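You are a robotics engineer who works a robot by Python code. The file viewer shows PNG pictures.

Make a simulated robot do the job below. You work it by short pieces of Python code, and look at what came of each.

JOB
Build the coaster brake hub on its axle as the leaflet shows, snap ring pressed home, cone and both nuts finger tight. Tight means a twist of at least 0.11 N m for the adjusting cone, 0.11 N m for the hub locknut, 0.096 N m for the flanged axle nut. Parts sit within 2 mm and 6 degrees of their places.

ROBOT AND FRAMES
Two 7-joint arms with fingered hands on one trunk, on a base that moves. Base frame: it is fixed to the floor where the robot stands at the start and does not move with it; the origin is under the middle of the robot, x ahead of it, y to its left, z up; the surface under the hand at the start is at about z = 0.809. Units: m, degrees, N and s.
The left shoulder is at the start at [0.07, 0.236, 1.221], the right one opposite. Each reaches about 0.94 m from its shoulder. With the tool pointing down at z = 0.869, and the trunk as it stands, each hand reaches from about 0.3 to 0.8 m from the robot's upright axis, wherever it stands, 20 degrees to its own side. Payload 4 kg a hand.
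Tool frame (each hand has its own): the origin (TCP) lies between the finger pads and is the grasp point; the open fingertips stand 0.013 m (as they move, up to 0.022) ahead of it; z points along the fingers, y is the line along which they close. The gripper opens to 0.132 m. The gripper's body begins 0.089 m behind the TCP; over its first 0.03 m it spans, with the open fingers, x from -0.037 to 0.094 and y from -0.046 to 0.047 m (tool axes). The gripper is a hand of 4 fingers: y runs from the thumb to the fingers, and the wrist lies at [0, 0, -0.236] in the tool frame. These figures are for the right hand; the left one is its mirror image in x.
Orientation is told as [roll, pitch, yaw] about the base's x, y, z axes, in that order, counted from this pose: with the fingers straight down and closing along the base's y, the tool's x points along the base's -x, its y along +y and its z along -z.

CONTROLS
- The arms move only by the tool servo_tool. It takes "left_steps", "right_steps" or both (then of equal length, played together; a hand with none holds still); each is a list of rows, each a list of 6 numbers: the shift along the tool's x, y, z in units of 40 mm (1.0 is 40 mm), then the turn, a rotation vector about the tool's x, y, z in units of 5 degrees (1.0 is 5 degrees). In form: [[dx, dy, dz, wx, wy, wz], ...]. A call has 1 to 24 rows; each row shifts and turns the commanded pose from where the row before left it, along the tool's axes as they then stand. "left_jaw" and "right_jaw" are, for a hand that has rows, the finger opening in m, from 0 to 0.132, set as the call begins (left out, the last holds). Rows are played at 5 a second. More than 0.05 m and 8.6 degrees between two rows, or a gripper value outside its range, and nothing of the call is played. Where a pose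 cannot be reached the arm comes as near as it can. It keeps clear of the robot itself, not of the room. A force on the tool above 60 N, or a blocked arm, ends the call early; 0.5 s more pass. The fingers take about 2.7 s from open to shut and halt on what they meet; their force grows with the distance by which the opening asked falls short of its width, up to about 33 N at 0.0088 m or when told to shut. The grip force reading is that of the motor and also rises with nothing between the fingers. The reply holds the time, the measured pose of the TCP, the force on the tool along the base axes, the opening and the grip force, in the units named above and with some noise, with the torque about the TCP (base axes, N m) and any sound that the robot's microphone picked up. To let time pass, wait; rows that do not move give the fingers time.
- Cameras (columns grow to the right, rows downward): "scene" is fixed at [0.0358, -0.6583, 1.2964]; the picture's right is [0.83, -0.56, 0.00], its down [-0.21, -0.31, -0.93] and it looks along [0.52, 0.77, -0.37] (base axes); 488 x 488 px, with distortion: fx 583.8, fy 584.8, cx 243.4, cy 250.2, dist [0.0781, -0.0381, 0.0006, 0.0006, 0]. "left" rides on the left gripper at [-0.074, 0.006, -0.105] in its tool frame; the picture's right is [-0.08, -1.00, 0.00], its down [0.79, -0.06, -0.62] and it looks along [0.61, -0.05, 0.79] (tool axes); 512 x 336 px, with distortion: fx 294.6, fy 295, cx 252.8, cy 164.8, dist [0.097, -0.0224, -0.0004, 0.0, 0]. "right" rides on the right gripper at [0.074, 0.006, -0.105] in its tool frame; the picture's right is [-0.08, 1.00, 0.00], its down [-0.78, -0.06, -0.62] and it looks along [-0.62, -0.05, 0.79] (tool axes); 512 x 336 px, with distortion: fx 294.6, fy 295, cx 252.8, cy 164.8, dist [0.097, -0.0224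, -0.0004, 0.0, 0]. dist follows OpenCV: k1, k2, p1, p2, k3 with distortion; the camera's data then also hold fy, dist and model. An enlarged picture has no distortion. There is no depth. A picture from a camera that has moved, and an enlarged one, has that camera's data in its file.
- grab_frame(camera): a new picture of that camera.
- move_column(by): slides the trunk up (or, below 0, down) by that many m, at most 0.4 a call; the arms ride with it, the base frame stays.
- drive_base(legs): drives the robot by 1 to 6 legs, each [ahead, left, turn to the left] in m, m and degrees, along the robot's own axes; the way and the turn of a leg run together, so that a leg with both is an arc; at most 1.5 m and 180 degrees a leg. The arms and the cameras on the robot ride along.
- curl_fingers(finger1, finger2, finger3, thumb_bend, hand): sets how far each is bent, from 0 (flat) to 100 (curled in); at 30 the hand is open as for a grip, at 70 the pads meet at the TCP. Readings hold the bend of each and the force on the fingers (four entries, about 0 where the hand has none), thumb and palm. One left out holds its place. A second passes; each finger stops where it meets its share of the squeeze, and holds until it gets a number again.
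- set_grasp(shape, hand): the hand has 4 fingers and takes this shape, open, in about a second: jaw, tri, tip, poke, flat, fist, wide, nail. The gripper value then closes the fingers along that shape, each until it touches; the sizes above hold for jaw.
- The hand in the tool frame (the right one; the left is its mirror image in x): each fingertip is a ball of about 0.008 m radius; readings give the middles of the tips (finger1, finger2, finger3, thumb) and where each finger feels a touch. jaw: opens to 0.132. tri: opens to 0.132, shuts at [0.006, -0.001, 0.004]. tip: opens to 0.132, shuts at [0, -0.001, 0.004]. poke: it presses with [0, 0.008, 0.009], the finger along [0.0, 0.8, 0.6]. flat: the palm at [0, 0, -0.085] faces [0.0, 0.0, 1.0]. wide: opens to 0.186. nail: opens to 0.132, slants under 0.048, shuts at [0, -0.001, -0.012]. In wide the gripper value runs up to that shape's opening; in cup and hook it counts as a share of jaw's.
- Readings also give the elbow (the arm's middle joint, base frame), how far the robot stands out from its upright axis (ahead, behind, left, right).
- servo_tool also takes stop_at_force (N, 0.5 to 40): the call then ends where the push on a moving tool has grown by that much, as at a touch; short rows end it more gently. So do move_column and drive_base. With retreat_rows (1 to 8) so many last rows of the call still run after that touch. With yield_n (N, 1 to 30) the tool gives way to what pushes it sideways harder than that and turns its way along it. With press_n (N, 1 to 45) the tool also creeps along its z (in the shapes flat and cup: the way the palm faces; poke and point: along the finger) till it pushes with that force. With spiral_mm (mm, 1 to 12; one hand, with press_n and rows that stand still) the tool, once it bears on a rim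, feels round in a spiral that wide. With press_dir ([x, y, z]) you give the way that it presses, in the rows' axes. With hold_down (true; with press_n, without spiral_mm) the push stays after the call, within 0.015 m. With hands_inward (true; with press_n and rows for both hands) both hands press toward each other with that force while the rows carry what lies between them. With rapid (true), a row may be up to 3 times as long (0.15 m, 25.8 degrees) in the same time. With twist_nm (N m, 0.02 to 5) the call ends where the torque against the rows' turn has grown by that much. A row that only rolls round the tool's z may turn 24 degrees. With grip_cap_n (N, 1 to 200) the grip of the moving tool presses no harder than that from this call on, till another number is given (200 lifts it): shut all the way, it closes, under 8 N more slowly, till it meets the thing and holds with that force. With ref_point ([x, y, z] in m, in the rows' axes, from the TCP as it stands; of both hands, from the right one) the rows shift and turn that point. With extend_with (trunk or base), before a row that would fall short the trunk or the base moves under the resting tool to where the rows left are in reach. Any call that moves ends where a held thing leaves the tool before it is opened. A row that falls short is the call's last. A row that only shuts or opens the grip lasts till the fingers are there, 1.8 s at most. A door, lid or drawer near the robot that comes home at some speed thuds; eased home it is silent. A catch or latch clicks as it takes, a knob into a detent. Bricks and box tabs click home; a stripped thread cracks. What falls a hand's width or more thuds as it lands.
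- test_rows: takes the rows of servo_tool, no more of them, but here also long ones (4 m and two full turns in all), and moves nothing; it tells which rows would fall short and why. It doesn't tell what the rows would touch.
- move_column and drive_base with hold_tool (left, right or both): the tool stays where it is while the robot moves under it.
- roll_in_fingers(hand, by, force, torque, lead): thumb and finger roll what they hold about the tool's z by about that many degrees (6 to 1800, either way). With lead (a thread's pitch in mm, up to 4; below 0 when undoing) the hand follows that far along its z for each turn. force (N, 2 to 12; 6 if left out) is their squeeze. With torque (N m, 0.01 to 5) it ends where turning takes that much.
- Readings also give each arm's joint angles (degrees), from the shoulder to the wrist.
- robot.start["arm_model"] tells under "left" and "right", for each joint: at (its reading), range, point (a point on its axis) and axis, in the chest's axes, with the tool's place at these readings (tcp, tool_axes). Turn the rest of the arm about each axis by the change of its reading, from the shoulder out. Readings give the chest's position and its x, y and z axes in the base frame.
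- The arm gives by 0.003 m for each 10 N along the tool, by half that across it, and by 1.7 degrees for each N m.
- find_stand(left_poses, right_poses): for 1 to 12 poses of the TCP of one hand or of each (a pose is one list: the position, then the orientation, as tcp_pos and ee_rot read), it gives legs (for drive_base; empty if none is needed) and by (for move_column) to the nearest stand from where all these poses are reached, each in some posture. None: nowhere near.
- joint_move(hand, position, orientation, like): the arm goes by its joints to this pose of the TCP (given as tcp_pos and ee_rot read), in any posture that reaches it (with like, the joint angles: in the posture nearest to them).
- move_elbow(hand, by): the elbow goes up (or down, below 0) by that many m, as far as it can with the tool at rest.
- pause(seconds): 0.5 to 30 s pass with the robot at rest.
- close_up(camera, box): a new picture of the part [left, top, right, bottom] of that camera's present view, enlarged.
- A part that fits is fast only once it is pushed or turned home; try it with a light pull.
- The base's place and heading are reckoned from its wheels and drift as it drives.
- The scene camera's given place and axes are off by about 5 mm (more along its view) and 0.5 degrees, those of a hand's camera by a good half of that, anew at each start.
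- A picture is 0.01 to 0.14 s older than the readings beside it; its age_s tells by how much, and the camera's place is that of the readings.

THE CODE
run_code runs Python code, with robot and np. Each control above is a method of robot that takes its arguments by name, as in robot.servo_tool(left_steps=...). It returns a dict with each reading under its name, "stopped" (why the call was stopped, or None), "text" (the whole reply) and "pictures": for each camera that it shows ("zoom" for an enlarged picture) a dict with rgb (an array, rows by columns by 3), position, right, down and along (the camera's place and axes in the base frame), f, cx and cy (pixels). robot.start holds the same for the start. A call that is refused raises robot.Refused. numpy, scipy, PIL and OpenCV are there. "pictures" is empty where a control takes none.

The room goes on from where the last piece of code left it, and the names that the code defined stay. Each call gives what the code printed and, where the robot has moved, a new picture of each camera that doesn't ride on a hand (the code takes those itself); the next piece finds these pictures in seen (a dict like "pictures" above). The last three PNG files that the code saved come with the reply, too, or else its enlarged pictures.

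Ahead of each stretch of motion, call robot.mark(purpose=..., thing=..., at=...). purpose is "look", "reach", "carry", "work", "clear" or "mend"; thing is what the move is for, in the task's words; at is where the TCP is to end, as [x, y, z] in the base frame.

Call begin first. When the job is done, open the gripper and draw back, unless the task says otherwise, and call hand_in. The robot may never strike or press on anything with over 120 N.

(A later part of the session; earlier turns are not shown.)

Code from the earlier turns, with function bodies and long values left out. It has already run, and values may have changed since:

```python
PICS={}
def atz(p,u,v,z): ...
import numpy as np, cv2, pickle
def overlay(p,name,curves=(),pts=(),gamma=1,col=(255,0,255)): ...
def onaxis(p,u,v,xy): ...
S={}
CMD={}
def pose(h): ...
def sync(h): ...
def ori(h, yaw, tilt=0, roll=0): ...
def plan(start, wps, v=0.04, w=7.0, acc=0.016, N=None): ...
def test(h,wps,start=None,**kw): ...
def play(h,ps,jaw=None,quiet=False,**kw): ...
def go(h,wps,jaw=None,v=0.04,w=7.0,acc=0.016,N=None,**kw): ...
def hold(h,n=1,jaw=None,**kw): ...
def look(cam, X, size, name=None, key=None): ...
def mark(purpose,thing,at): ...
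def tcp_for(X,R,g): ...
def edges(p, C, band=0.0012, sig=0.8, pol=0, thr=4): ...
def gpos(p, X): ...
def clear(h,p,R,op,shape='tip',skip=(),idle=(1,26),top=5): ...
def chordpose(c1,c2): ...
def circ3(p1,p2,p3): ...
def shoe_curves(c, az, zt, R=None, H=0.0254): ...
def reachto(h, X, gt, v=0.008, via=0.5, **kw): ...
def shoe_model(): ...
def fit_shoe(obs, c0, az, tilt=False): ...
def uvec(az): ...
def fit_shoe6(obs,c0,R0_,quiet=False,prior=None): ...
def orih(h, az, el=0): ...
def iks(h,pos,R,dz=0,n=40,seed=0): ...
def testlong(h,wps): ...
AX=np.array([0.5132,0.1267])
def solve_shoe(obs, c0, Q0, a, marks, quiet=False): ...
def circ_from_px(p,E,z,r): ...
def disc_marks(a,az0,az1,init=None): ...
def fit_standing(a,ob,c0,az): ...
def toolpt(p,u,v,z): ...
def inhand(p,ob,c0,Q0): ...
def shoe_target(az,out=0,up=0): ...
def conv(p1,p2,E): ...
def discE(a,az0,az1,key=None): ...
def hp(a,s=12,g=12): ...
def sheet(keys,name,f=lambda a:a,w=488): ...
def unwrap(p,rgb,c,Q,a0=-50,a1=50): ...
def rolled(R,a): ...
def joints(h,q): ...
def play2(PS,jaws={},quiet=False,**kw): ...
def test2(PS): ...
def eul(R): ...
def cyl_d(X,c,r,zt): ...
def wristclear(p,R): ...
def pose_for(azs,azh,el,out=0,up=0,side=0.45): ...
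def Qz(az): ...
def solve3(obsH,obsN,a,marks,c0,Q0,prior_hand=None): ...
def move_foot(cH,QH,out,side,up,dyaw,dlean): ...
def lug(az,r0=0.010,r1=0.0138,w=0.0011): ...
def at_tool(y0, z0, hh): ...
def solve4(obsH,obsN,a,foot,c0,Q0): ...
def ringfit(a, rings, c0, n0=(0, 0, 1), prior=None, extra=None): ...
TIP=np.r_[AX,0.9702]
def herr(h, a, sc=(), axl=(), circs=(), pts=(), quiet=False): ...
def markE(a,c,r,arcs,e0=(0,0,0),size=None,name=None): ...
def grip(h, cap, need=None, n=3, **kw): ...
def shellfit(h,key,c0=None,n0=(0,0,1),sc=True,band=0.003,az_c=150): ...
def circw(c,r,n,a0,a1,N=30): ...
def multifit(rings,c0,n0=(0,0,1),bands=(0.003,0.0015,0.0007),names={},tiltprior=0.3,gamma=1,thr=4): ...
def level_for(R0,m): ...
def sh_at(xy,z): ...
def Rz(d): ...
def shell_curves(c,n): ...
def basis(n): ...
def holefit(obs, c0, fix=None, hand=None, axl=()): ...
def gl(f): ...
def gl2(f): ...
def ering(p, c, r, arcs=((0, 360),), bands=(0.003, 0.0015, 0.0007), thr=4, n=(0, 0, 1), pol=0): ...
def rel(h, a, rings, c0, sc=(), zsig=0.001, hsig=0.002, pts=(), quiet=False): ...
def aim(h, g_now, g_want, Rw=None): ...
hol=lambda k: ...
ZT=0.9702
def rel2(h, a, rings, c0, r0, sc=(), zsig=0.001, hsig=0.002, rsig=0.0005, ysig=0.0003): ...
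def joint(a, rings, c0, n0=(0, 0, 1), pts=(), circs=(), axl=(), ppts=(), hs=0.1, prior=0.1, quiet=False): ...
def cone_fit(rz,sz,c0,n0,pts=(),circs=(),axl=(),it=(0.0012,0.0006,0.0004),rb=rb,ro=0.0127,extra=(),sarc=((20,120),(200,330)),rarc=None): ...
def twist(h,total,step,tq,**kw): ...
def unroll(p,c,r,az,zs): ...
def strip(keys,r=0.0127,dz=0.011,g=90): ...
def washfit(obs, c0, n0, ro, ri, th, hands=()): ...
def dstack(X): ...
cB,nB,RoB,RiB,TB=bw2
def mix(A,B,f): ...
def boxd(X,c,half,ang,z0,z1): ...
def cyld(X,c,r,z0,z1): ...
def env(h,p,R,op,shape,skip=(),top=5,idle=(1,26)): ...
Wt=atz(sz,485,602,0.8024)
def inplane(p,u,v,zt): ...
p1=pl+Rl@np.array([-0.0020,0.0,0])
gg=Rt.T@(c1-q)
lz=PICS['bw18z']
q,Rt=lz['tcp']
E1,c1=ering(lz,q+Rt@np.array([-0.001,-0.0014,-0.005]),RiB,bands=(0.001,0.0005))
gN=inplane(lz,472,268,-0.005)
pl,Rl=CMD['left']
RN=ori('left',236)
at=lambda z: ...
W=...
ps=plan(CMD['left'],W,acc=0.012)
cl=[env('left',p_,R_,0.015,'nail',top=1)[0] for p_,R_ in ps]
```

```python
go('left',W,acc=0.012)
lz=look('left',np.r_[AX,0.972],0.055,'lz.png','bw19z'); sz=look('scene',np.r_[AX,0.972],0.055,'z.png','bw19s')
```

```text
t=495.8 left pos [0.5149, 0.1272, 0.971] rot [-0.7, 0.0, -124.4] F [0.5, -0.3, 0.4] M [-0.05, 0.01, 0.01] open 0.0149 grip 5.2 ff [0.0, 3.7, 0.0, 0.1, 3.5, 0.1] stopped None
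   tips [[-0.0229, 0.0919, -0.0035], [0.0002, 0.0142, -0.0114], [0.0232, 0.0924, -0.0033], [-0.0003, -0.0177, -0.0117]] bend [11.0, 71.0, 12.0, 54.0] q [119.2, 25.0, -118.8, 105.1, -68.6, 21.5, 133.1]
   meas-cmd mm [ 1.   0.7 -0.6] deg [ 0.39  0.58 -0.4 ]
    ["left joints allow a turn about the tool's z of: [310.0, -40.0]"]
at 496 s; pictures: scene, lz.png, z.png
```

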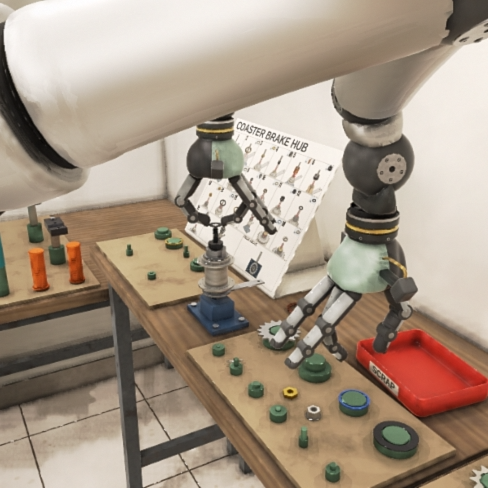

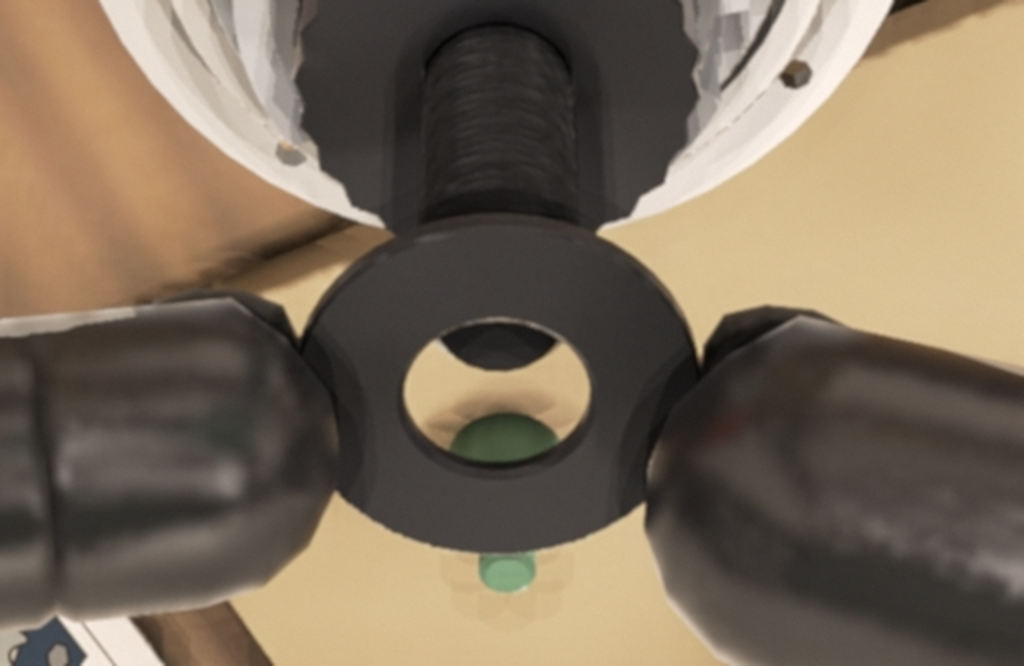

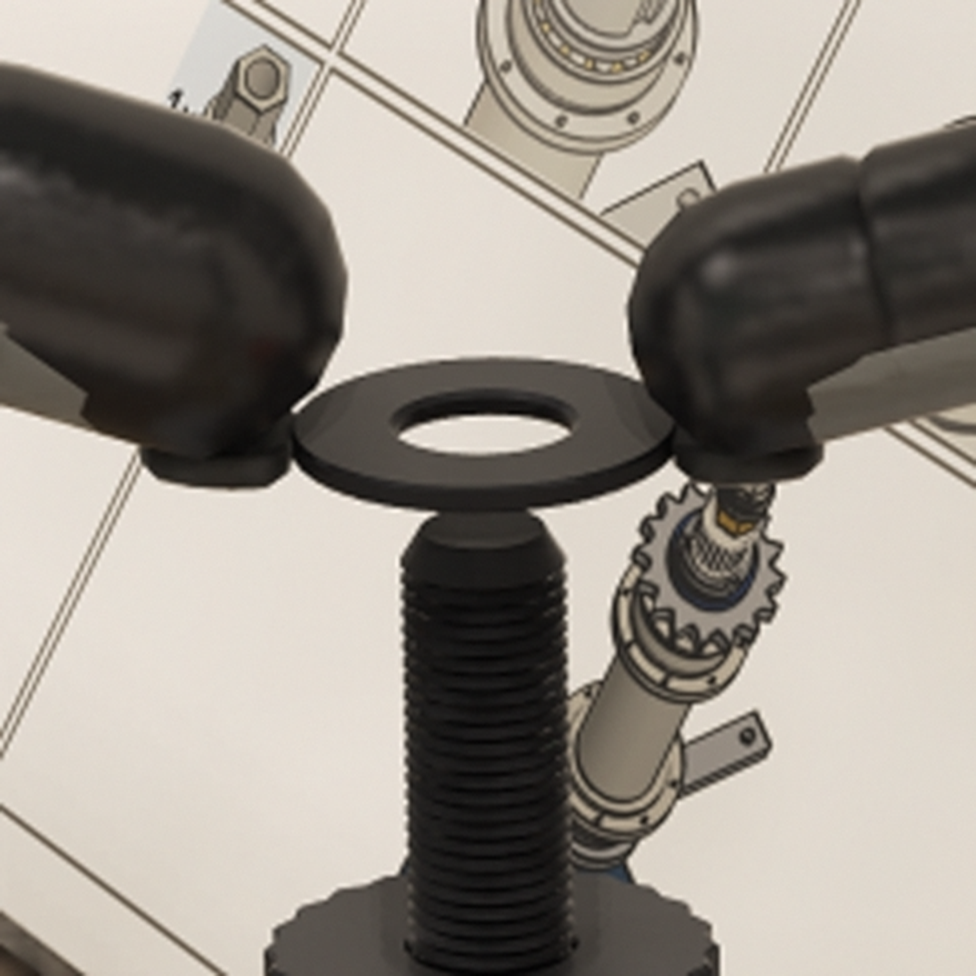

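```python
def wash_at_tip(lz,sz,hc,sc_,tiparc,axl,ro,ri,n0=(0,0,1),holes=(),ro_arcs=None,thr=3):
    # hc, sc_: rough top-centre pixels in the hand and the scene picture
    q,Rt=lz['tcp']; az=eul(Rt)[2]; lz['dp']=np.zeros(6)
    c0=onaxis(sz,*sc_,AX); c0=np.r_[atz(sz,*sc_,c0[2])]; ch=atz(lz,*hc,c0[2])
    R_=[]
    for p,c_,r,arcs in ((lz,ch,ri,((0,360),)),(lz,ch,ro,ro_arcs or ((az-45,az+45),(az+135,az+225))),(sz,c0,ri,((0,360),)),(sz,c0,ro,((15,105),(195,285)))):
        px=[edges(p,circw(c_,r,n0,a0,a1),0.0004,thr=thr)[0] for a0,a1 in arcs]; px=[x for x in px if len(x)]
        if px: R_.append((p,np.vstack(px),r,0))
    c,n,g,m,e=joint(lz,R_,c0,n0,circs=[(tiparc,TIP,0.0035)] if len(tiparc) else [],axl=axl,pts=holes,hs=0.05)
    cv=[circw(c,ri,n,0,360,36),circw(c,ro,n,0,360,60),circw(TIP,0.0035,(0,0,1),0,360,24)]
    overlay(lz,'o1.png',cv,gamma=0.7); overlay(sz,'o2.png',cv,gamma=0.7); return c,n,g,m,e
lz=PICS['bw19z']; sz=PICS['bw19s']
c,n,g,m,e=wash_at_tip(lz,sz,(497,398),(484,421),[(450,350),(470,364),(499,370),(528,364),(548,351)],[(498,80),(500,200)],RoB,RiB)
```

```text
top-TIP [0.6 0.7 6.2] n [-0.011 -0.003  1.   ] tilt 0.7 hand [-0.9 -0.6  1. ] in tool [ 0.5 -0.7 -4.4] [-0.009 -0.019 -1.   ] maxres 0.21
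at 496 s; pictures: o1.png, o2.png
```

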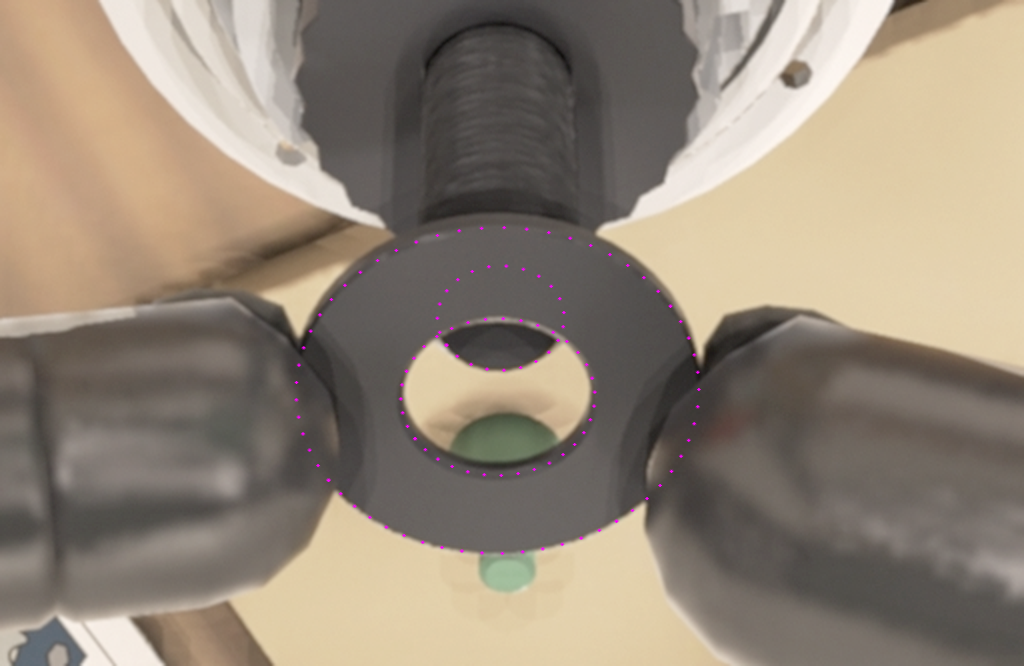

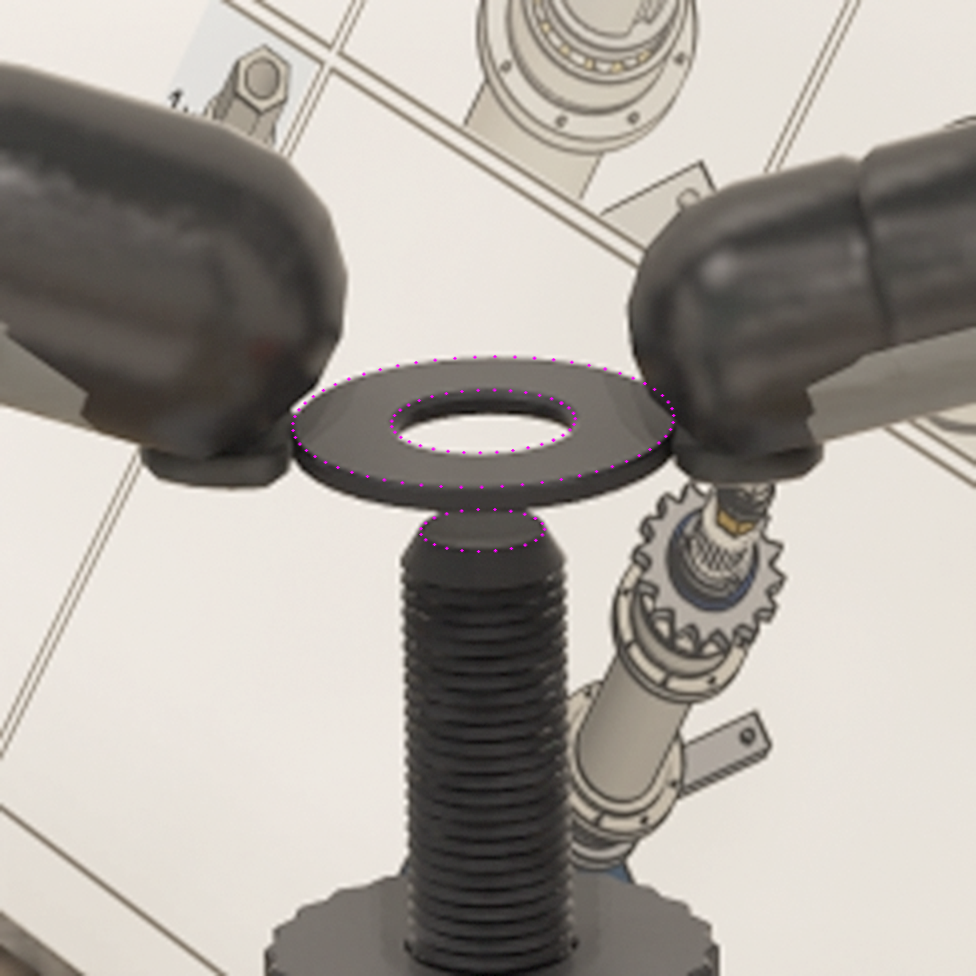

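```python
pl,Rl=CMD['left']; p1=pl+[-0.0005,-0.0006,0]
play('left',[(p1-[0,0,d/1000],Rl) for d in (1.5,3.3,4.6)],stop_at_force=1.3)
lz=look('left',np.r_[AX,0.970],0.055,'lz.png','bw20z'); sz=look('scene',np.r_[AX,0.970],0.055,'z.png','bw20s')
```

```text
t=496.9 left pos [0.5157, 0.1244, 0.9652] rot [-0.7, 0.0, -124.4] F [0.3, 0.2, 0.7] M [0.01, 0.0, -0.03] open 0.015 grip 5.2 ff [0.0, 4.7, 0.1, 0.0, 4.8, 0.0] stopped None
   tips [[-0.0228, 0.0858, 0.0008], [0.0009, 0.016, -0.0093], [0.0232, 0.0924, -0.0033], [0.0001, -0.0172, -0.0126]] bend [16.0, 71.0, 12.0, 54.0] q [118.6, 24.8, -118.9, 105.1, -68.4, 21.0, 133.3]
   meas-cmd mm [ 2.3 -1.5 -1.8] deg [ 0.39  0.58 -0.4 ]
    ["left joints allow a turn about the tool's z of: [310.0, -40.0]"]
at 497 s; pictures: scene, lz.png, z.png
```

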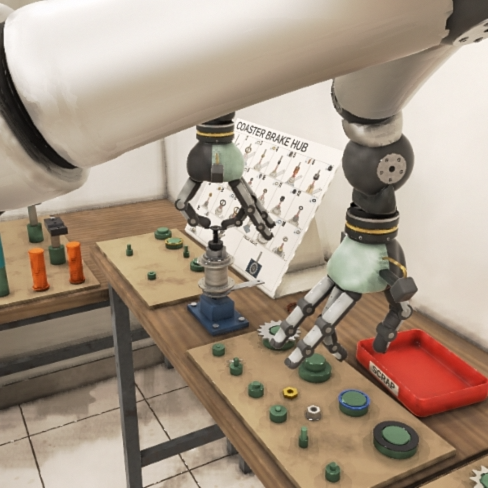

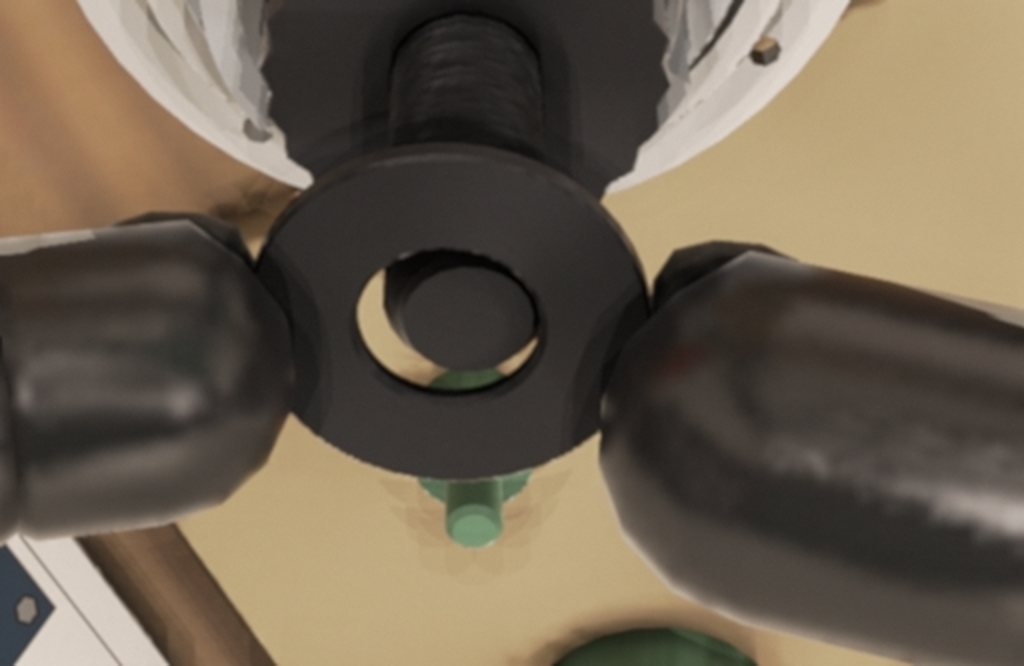

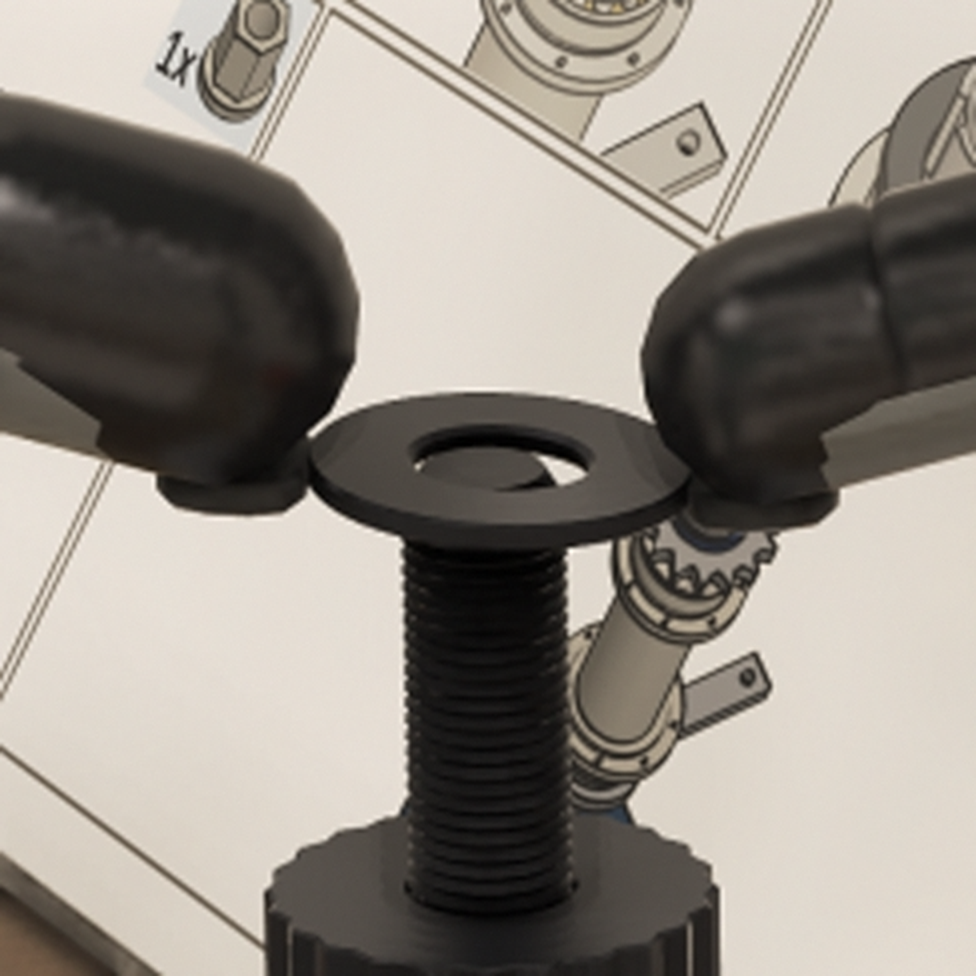

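```python
lz=PICS['bw20z']; sz=PICS['bw20s']
c,n,g,m,e=wash_at_tip(lz,sz,(451,326),(501,458),[(404,316),(420,350),(445,366),(472,370),(505,360),(528,340),(534,316),(470,266)],[(466,70),(467,130)],RoB,RiB,n0=(0.03,-0.02,1))
```

```text
top-TIP [ 0.8 -0.7  0.9] n [ 0.04  -0.035  0.999] tilt 3.0 hand [-1.8  1.6  0.7] in tool [ 0.1  0.  -5.2] [-0.006  0.041 -0.999] maxres 0.21
at 497 s; pictures: o1.png, o2.png
```

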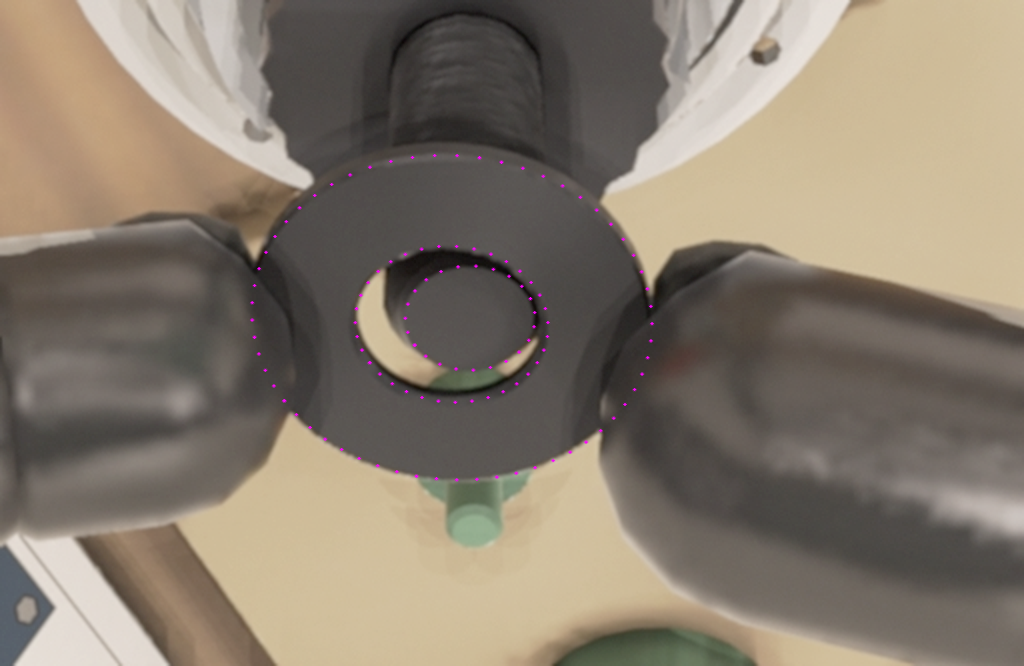

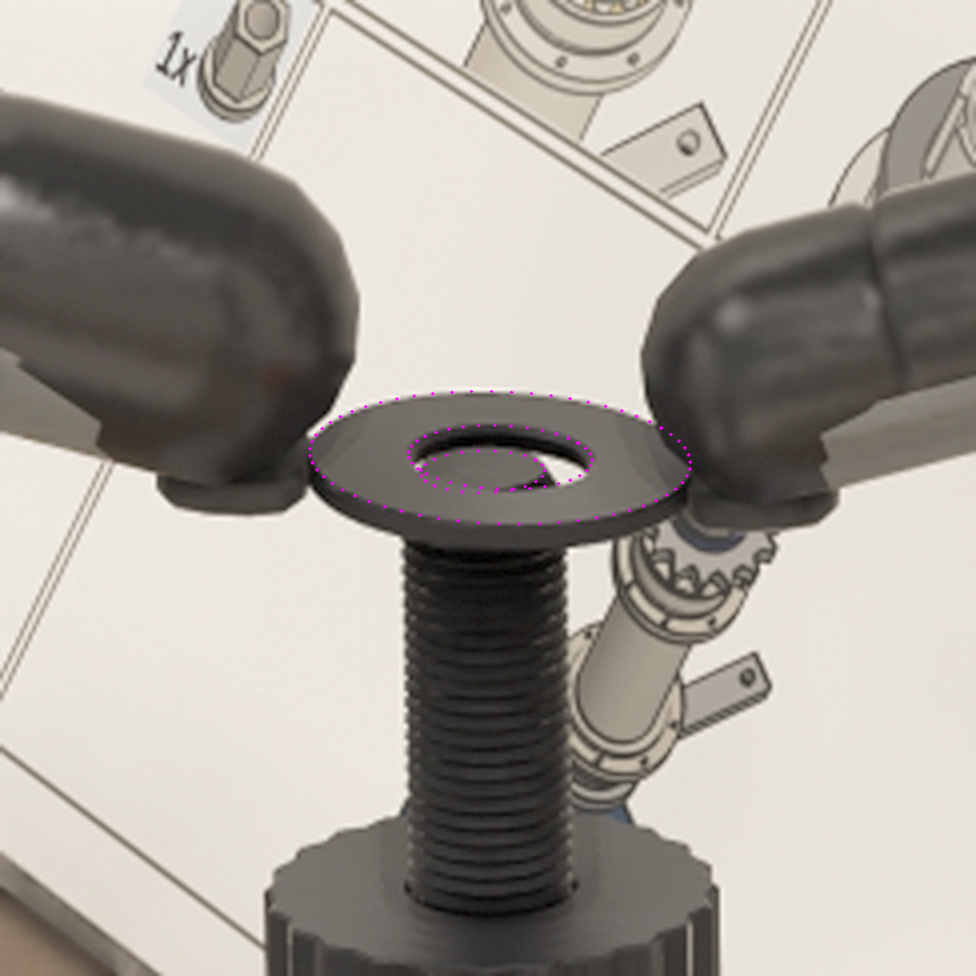

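```python
import inspect
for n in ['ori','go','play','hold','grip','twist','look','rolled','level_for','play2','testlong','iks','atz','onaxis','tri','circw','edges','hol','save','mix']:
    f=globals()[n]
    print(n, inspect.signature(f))
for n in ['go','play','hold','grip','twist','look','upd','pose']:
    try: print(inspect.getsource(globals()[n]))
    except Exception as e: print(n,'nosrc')
print(pose('left'))
lz=look('left',np.r_[AX,0.970],0.05,'a.png','w_l0')
sz=look('scene',np.r_[AX,0.968],0.07,'b.png','w_s0')
```

```text
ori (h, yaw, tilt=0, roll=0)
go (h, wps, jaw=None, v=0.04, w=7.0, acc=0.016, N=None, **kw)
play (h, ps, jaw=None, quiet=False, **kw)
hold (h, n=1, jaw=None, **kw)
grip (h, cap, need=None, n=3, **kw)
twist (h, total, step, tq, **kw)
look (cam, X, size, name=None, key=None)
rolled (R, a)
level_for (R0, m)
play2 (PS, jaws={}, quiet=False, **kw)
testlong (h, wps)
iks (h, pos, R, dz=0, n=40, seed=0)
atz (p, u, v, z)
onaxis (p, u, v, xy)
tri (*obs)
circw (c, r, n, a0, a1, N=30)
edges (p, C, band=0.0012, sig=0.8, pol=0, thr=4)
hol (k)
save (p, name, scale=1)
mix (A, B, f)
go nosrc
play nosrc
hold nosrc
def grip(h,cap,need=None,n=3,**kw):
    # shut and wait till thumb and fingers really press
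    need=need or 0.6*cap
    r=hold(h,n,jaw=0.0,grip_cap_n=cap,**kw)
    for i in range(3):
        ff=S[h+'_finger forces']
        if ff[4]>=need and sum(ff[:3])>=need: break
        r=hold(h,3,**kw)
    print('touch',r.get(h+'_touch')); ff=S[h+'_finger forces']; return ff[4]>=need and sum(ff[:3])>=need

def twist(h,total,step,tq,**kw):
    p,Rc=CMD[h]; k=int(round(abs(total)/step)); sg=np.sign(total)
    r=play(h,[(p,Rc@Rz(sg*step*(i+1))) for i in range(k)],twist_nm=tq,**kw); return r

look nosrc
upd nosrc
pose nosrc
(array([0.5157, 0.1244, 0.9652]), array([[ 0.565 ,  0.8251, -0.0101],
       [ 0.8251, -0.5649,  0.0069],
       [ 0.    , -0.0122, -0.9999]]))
at 497 s; pictures: a.png, b.png
```

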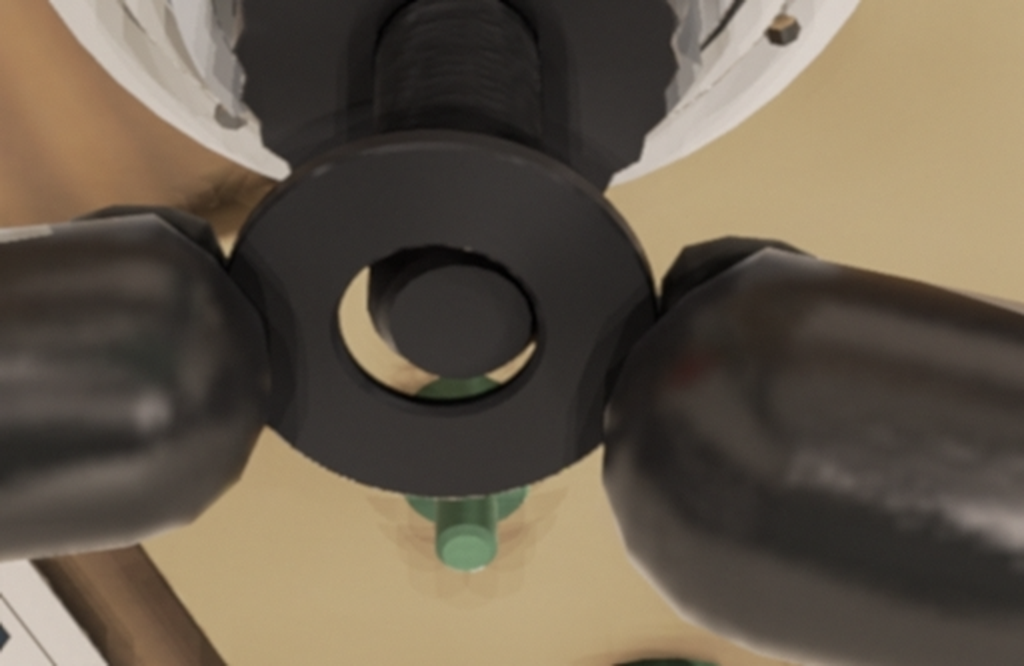

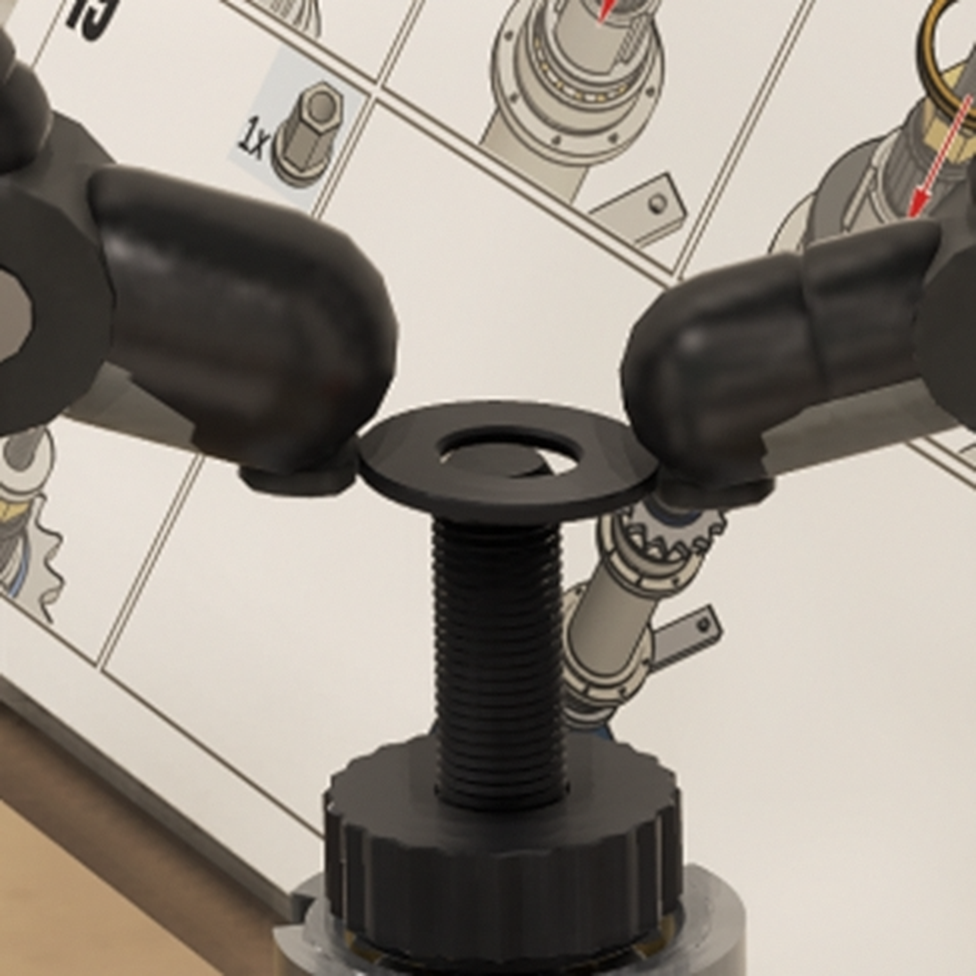

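```python
mark('carry','black washer',[0.515,0.125,0.943])
p,Rc=CMD['left']
r=play('left',[(p+[-0.0008,0.0006,0.0],Rc),(p+[-0.0008,0.0006,0.0],Rc)])
lz=look('left',np.r_[AX,0.970],0.05,'a.png','w_l0')
sz=look('scene',np.r_[AX,0.968],0.07,'b.png','w_s0')
```

```text
t=497.4 left pos [0.5133, 0.1264, 0.9665] rot [-0.7, 0.0, -124.4] F [0.5, 0.4, 0.3] M [0.01, 0.04, -0.01] open 0.0156 grip 5.1 ff [0.1, 4.8, 0.0, 0.0, 4.6, 0.0] stopped None
   tips [[-0.0228, 0.0858, 0.0008], [0.0009, 0.016, -0.0093], [0.0232, 0.0924, -0.0033], [0.0001, -0.0172, -0.0126]] bend [16.0, 71.0, 12.0, 54.0] q [118.7, 25.1, -118.9, 105.5, -68.4, 20.9, 133.4]
   meas-cmd mm [ 0.7 -0.1 -0.5] deg [ 0.39  0.58 -0.4 ]
    ["left joints allow a turn about the tool's z of: [310.0, -40.0]"]
at 497 s; pictures: scene, a.png, b.png
```

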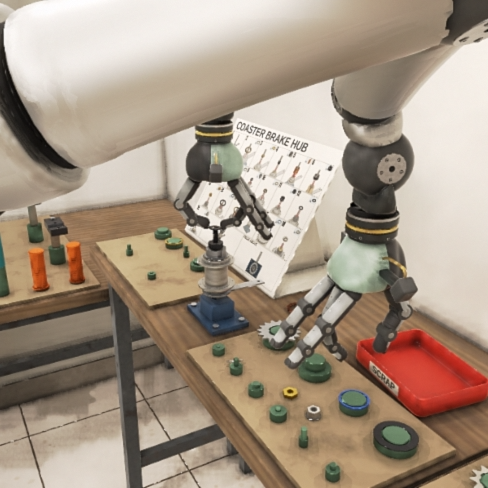

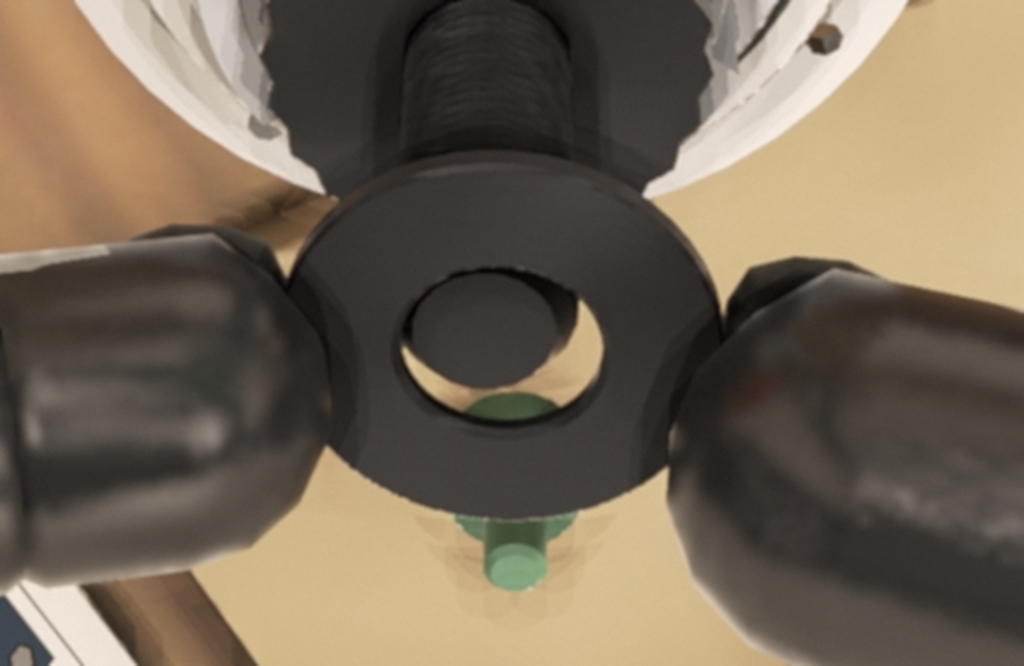

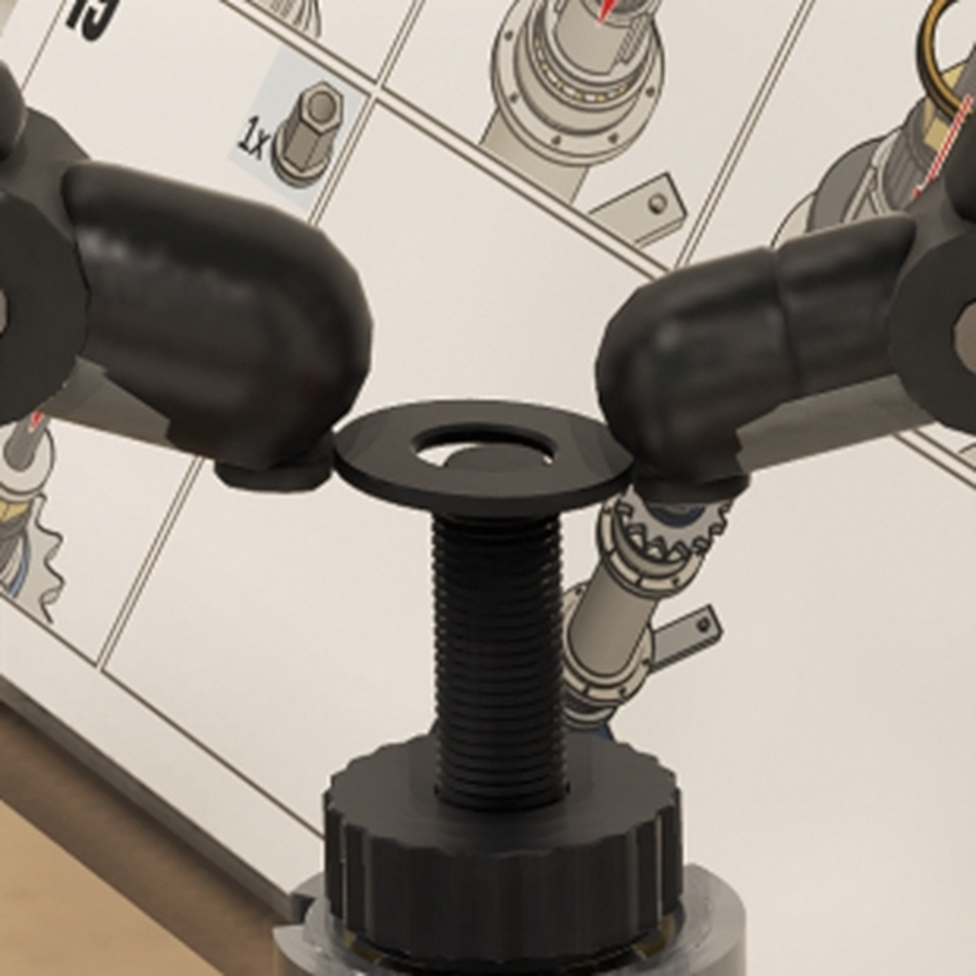

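```python
tiparc=[(412,330),(422,362),(450,382),(485,388),(520,379),(545,358)]
c,n,g,m,e=wash_at_tip(lz,sz,(502,343),(485,447),tiparc,[(487,60),(487,110)],0.01075,0.0052)
```

```text
top-TIP [-0.8  0.3  1.3] n [ 0.021 -0.01   1.   ] tilt 1.3 hand [-0.6  1.5 -1.1] in tool [-1.   0.2 -6.1] [ 0.004  0.01  -1.   ] maxres 0.43
at 497 s; pictures: o1.png, o2.png
```

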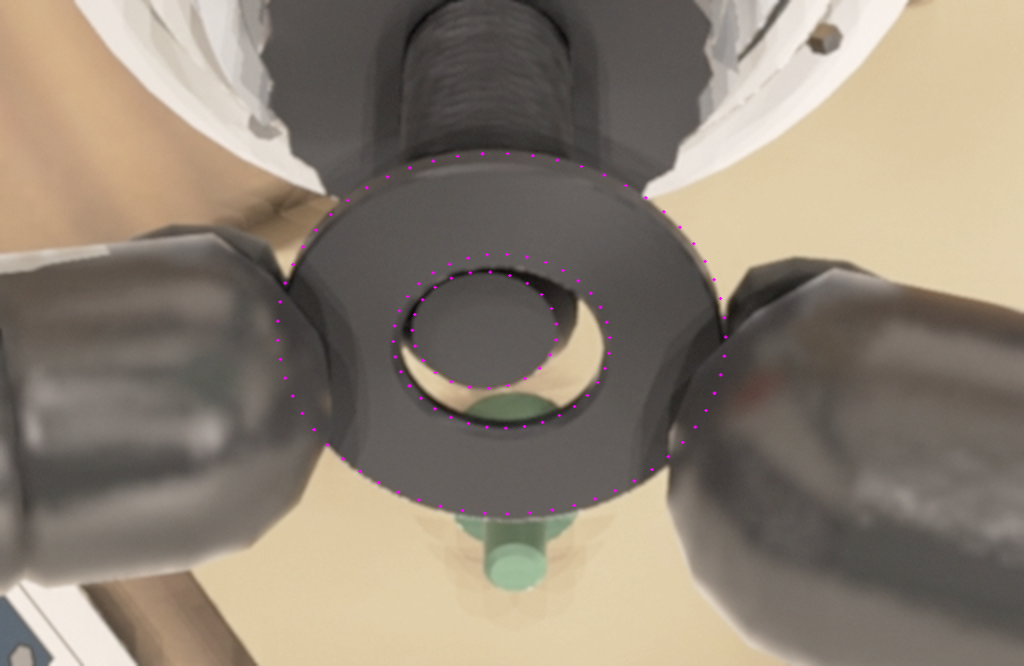

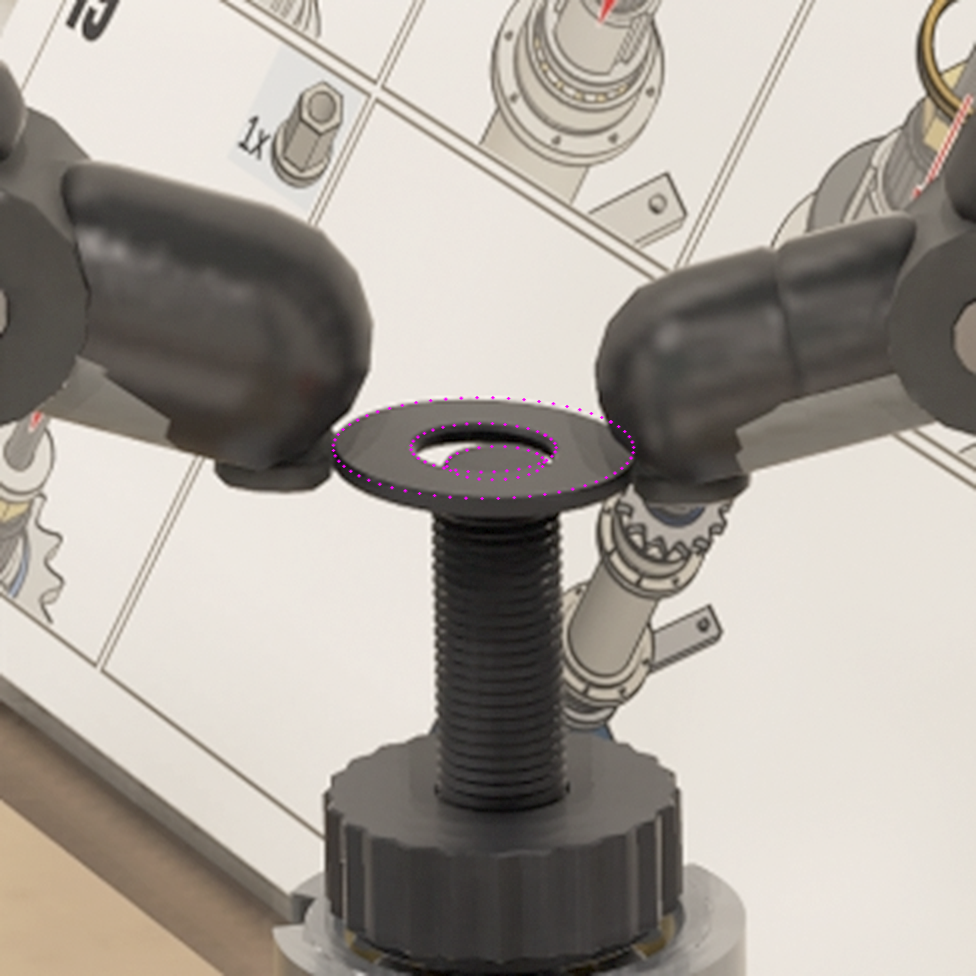

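```python
p,Rc=CMD['left']
d=np.array([0.00045,-0.0002,0])
r=play('left',[(p+d+[0,0,-z],Rc) for z in (0.0006,0.0014,0.0022,0.003,0.004,0.005)],stop_at_force=1.5)
lz=look('left',np.r_[AX,0.968],0.05,'a.png','w_l1')
sz=look('scene',np.r_[AX,0.965],0.07,'b.png','w_s1')
```

```text
t=498.8 left pos [0.5137, 0.1258, 0.9609] rot [-0.7, 0.0, -124.4] F [-0.2, -1.4, 0.3] M [0.0, -0.01, 0.01] open 0.0151 grip 5.3 ff [0.0, 3.7, 0.0, 0.1, 3.8, 0.1] stopped None
   tips [[-0.0228, 0.0858, 0.0008], [0.0009, 0.016, -0.0093], [0.0232, 0.0924, -0.0033], [0.0001, -0.0172, -0.0126]] bend [17.0, 71.0, 12.0, 54.0] q [118.2, 25.0, -119.0, 105.3, -68.2, 20.4, 133.3]
   meas-cmd mm [ 0.7 -0.5 -1.1] deg [ 0.39  0.58 -0.4 ]
    ["left joints allow a turn about the tool's z of: [310.0, -40.0]"]
at 499 s; pictures: scene, a.png, b.png
```

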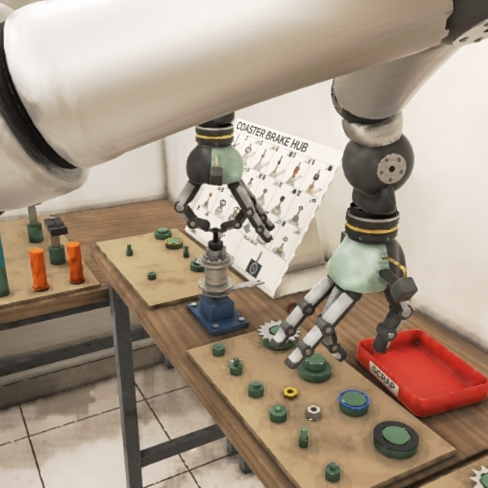

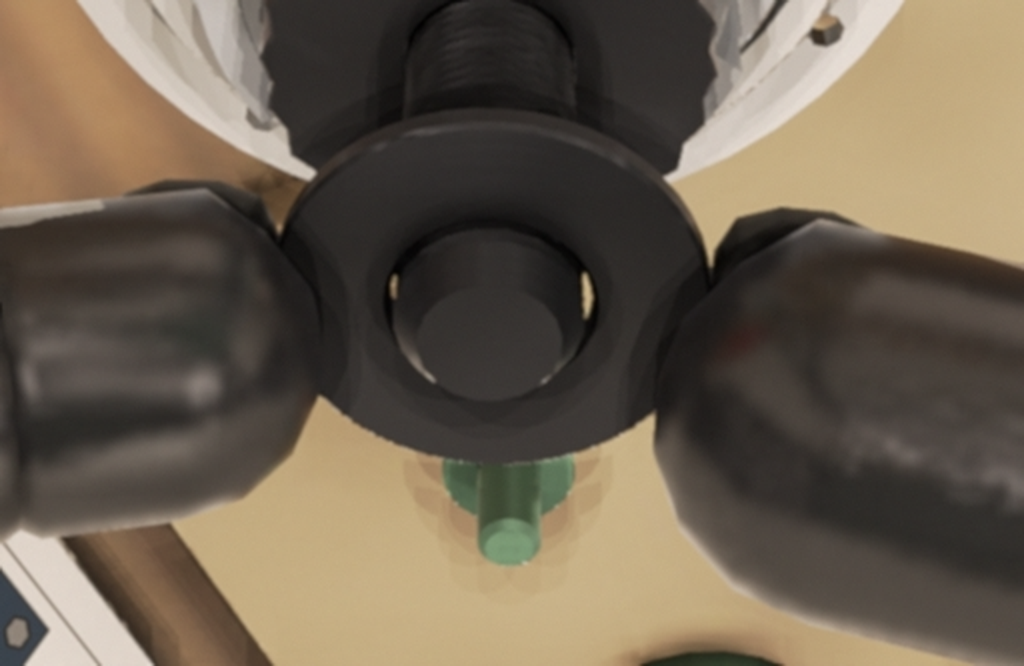

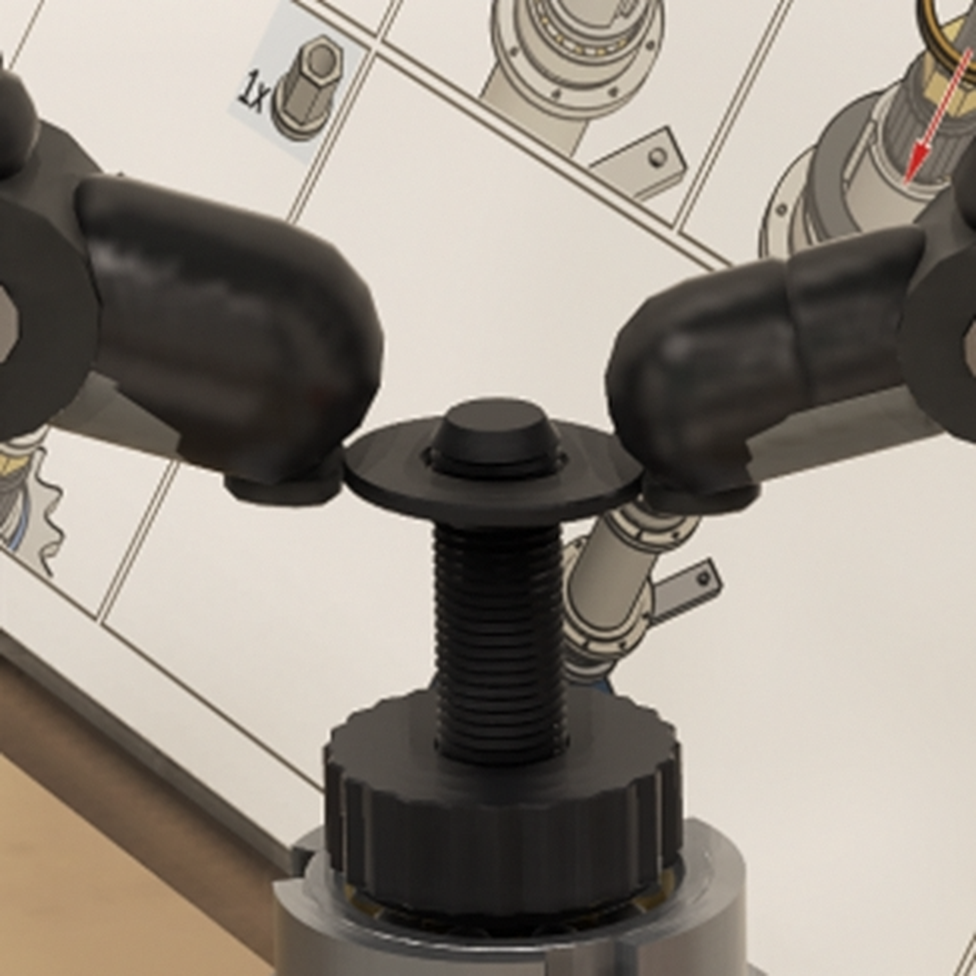

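```python
p,Rc=CMD['left']
r=play('left',[(p+[0,0,-z],Rc) for z in (0.002,0.005,0.008,0.011,0.014,0.016,0.0175)],stop_at_force=2.5)
sz=look('scene',np.r_[AX,0.955],0.07,'b.png','w_s1')
```

```text
t=500.6 left pos [0.5132, 0.1252, 0.945] rot [-0.7, 0.0, -124.4] F [0.0, 1.1, 0.6] M [0.0, -0.03, -0.02] open 0.0151 grip 4.7 ff [0.1, 4.0, 0.0, 0.0, 4.1, 0.0] stopped None
   tips [[-0.0228, 0.0858, 0.0008], [0.0001, 0.0148, -0.0102], [0.0232, 0.0924, -0.0033], [0.0001, -0.0172, -0.0126]] bend [17.0, 71.0, 12.0, 54.0] q [116.2, 24.7, -119.5, 105.1, -67.3, 18.4, 133.5]
   meas-cmd mm [ 0.2 -1.1  0.5] deg [ 0.39  0.58 -0.4 ]
    ["left joints allow a turn about the tool's z of: [310.0, -40.0]"]
at 501 s; pictures: scene, b.png
```

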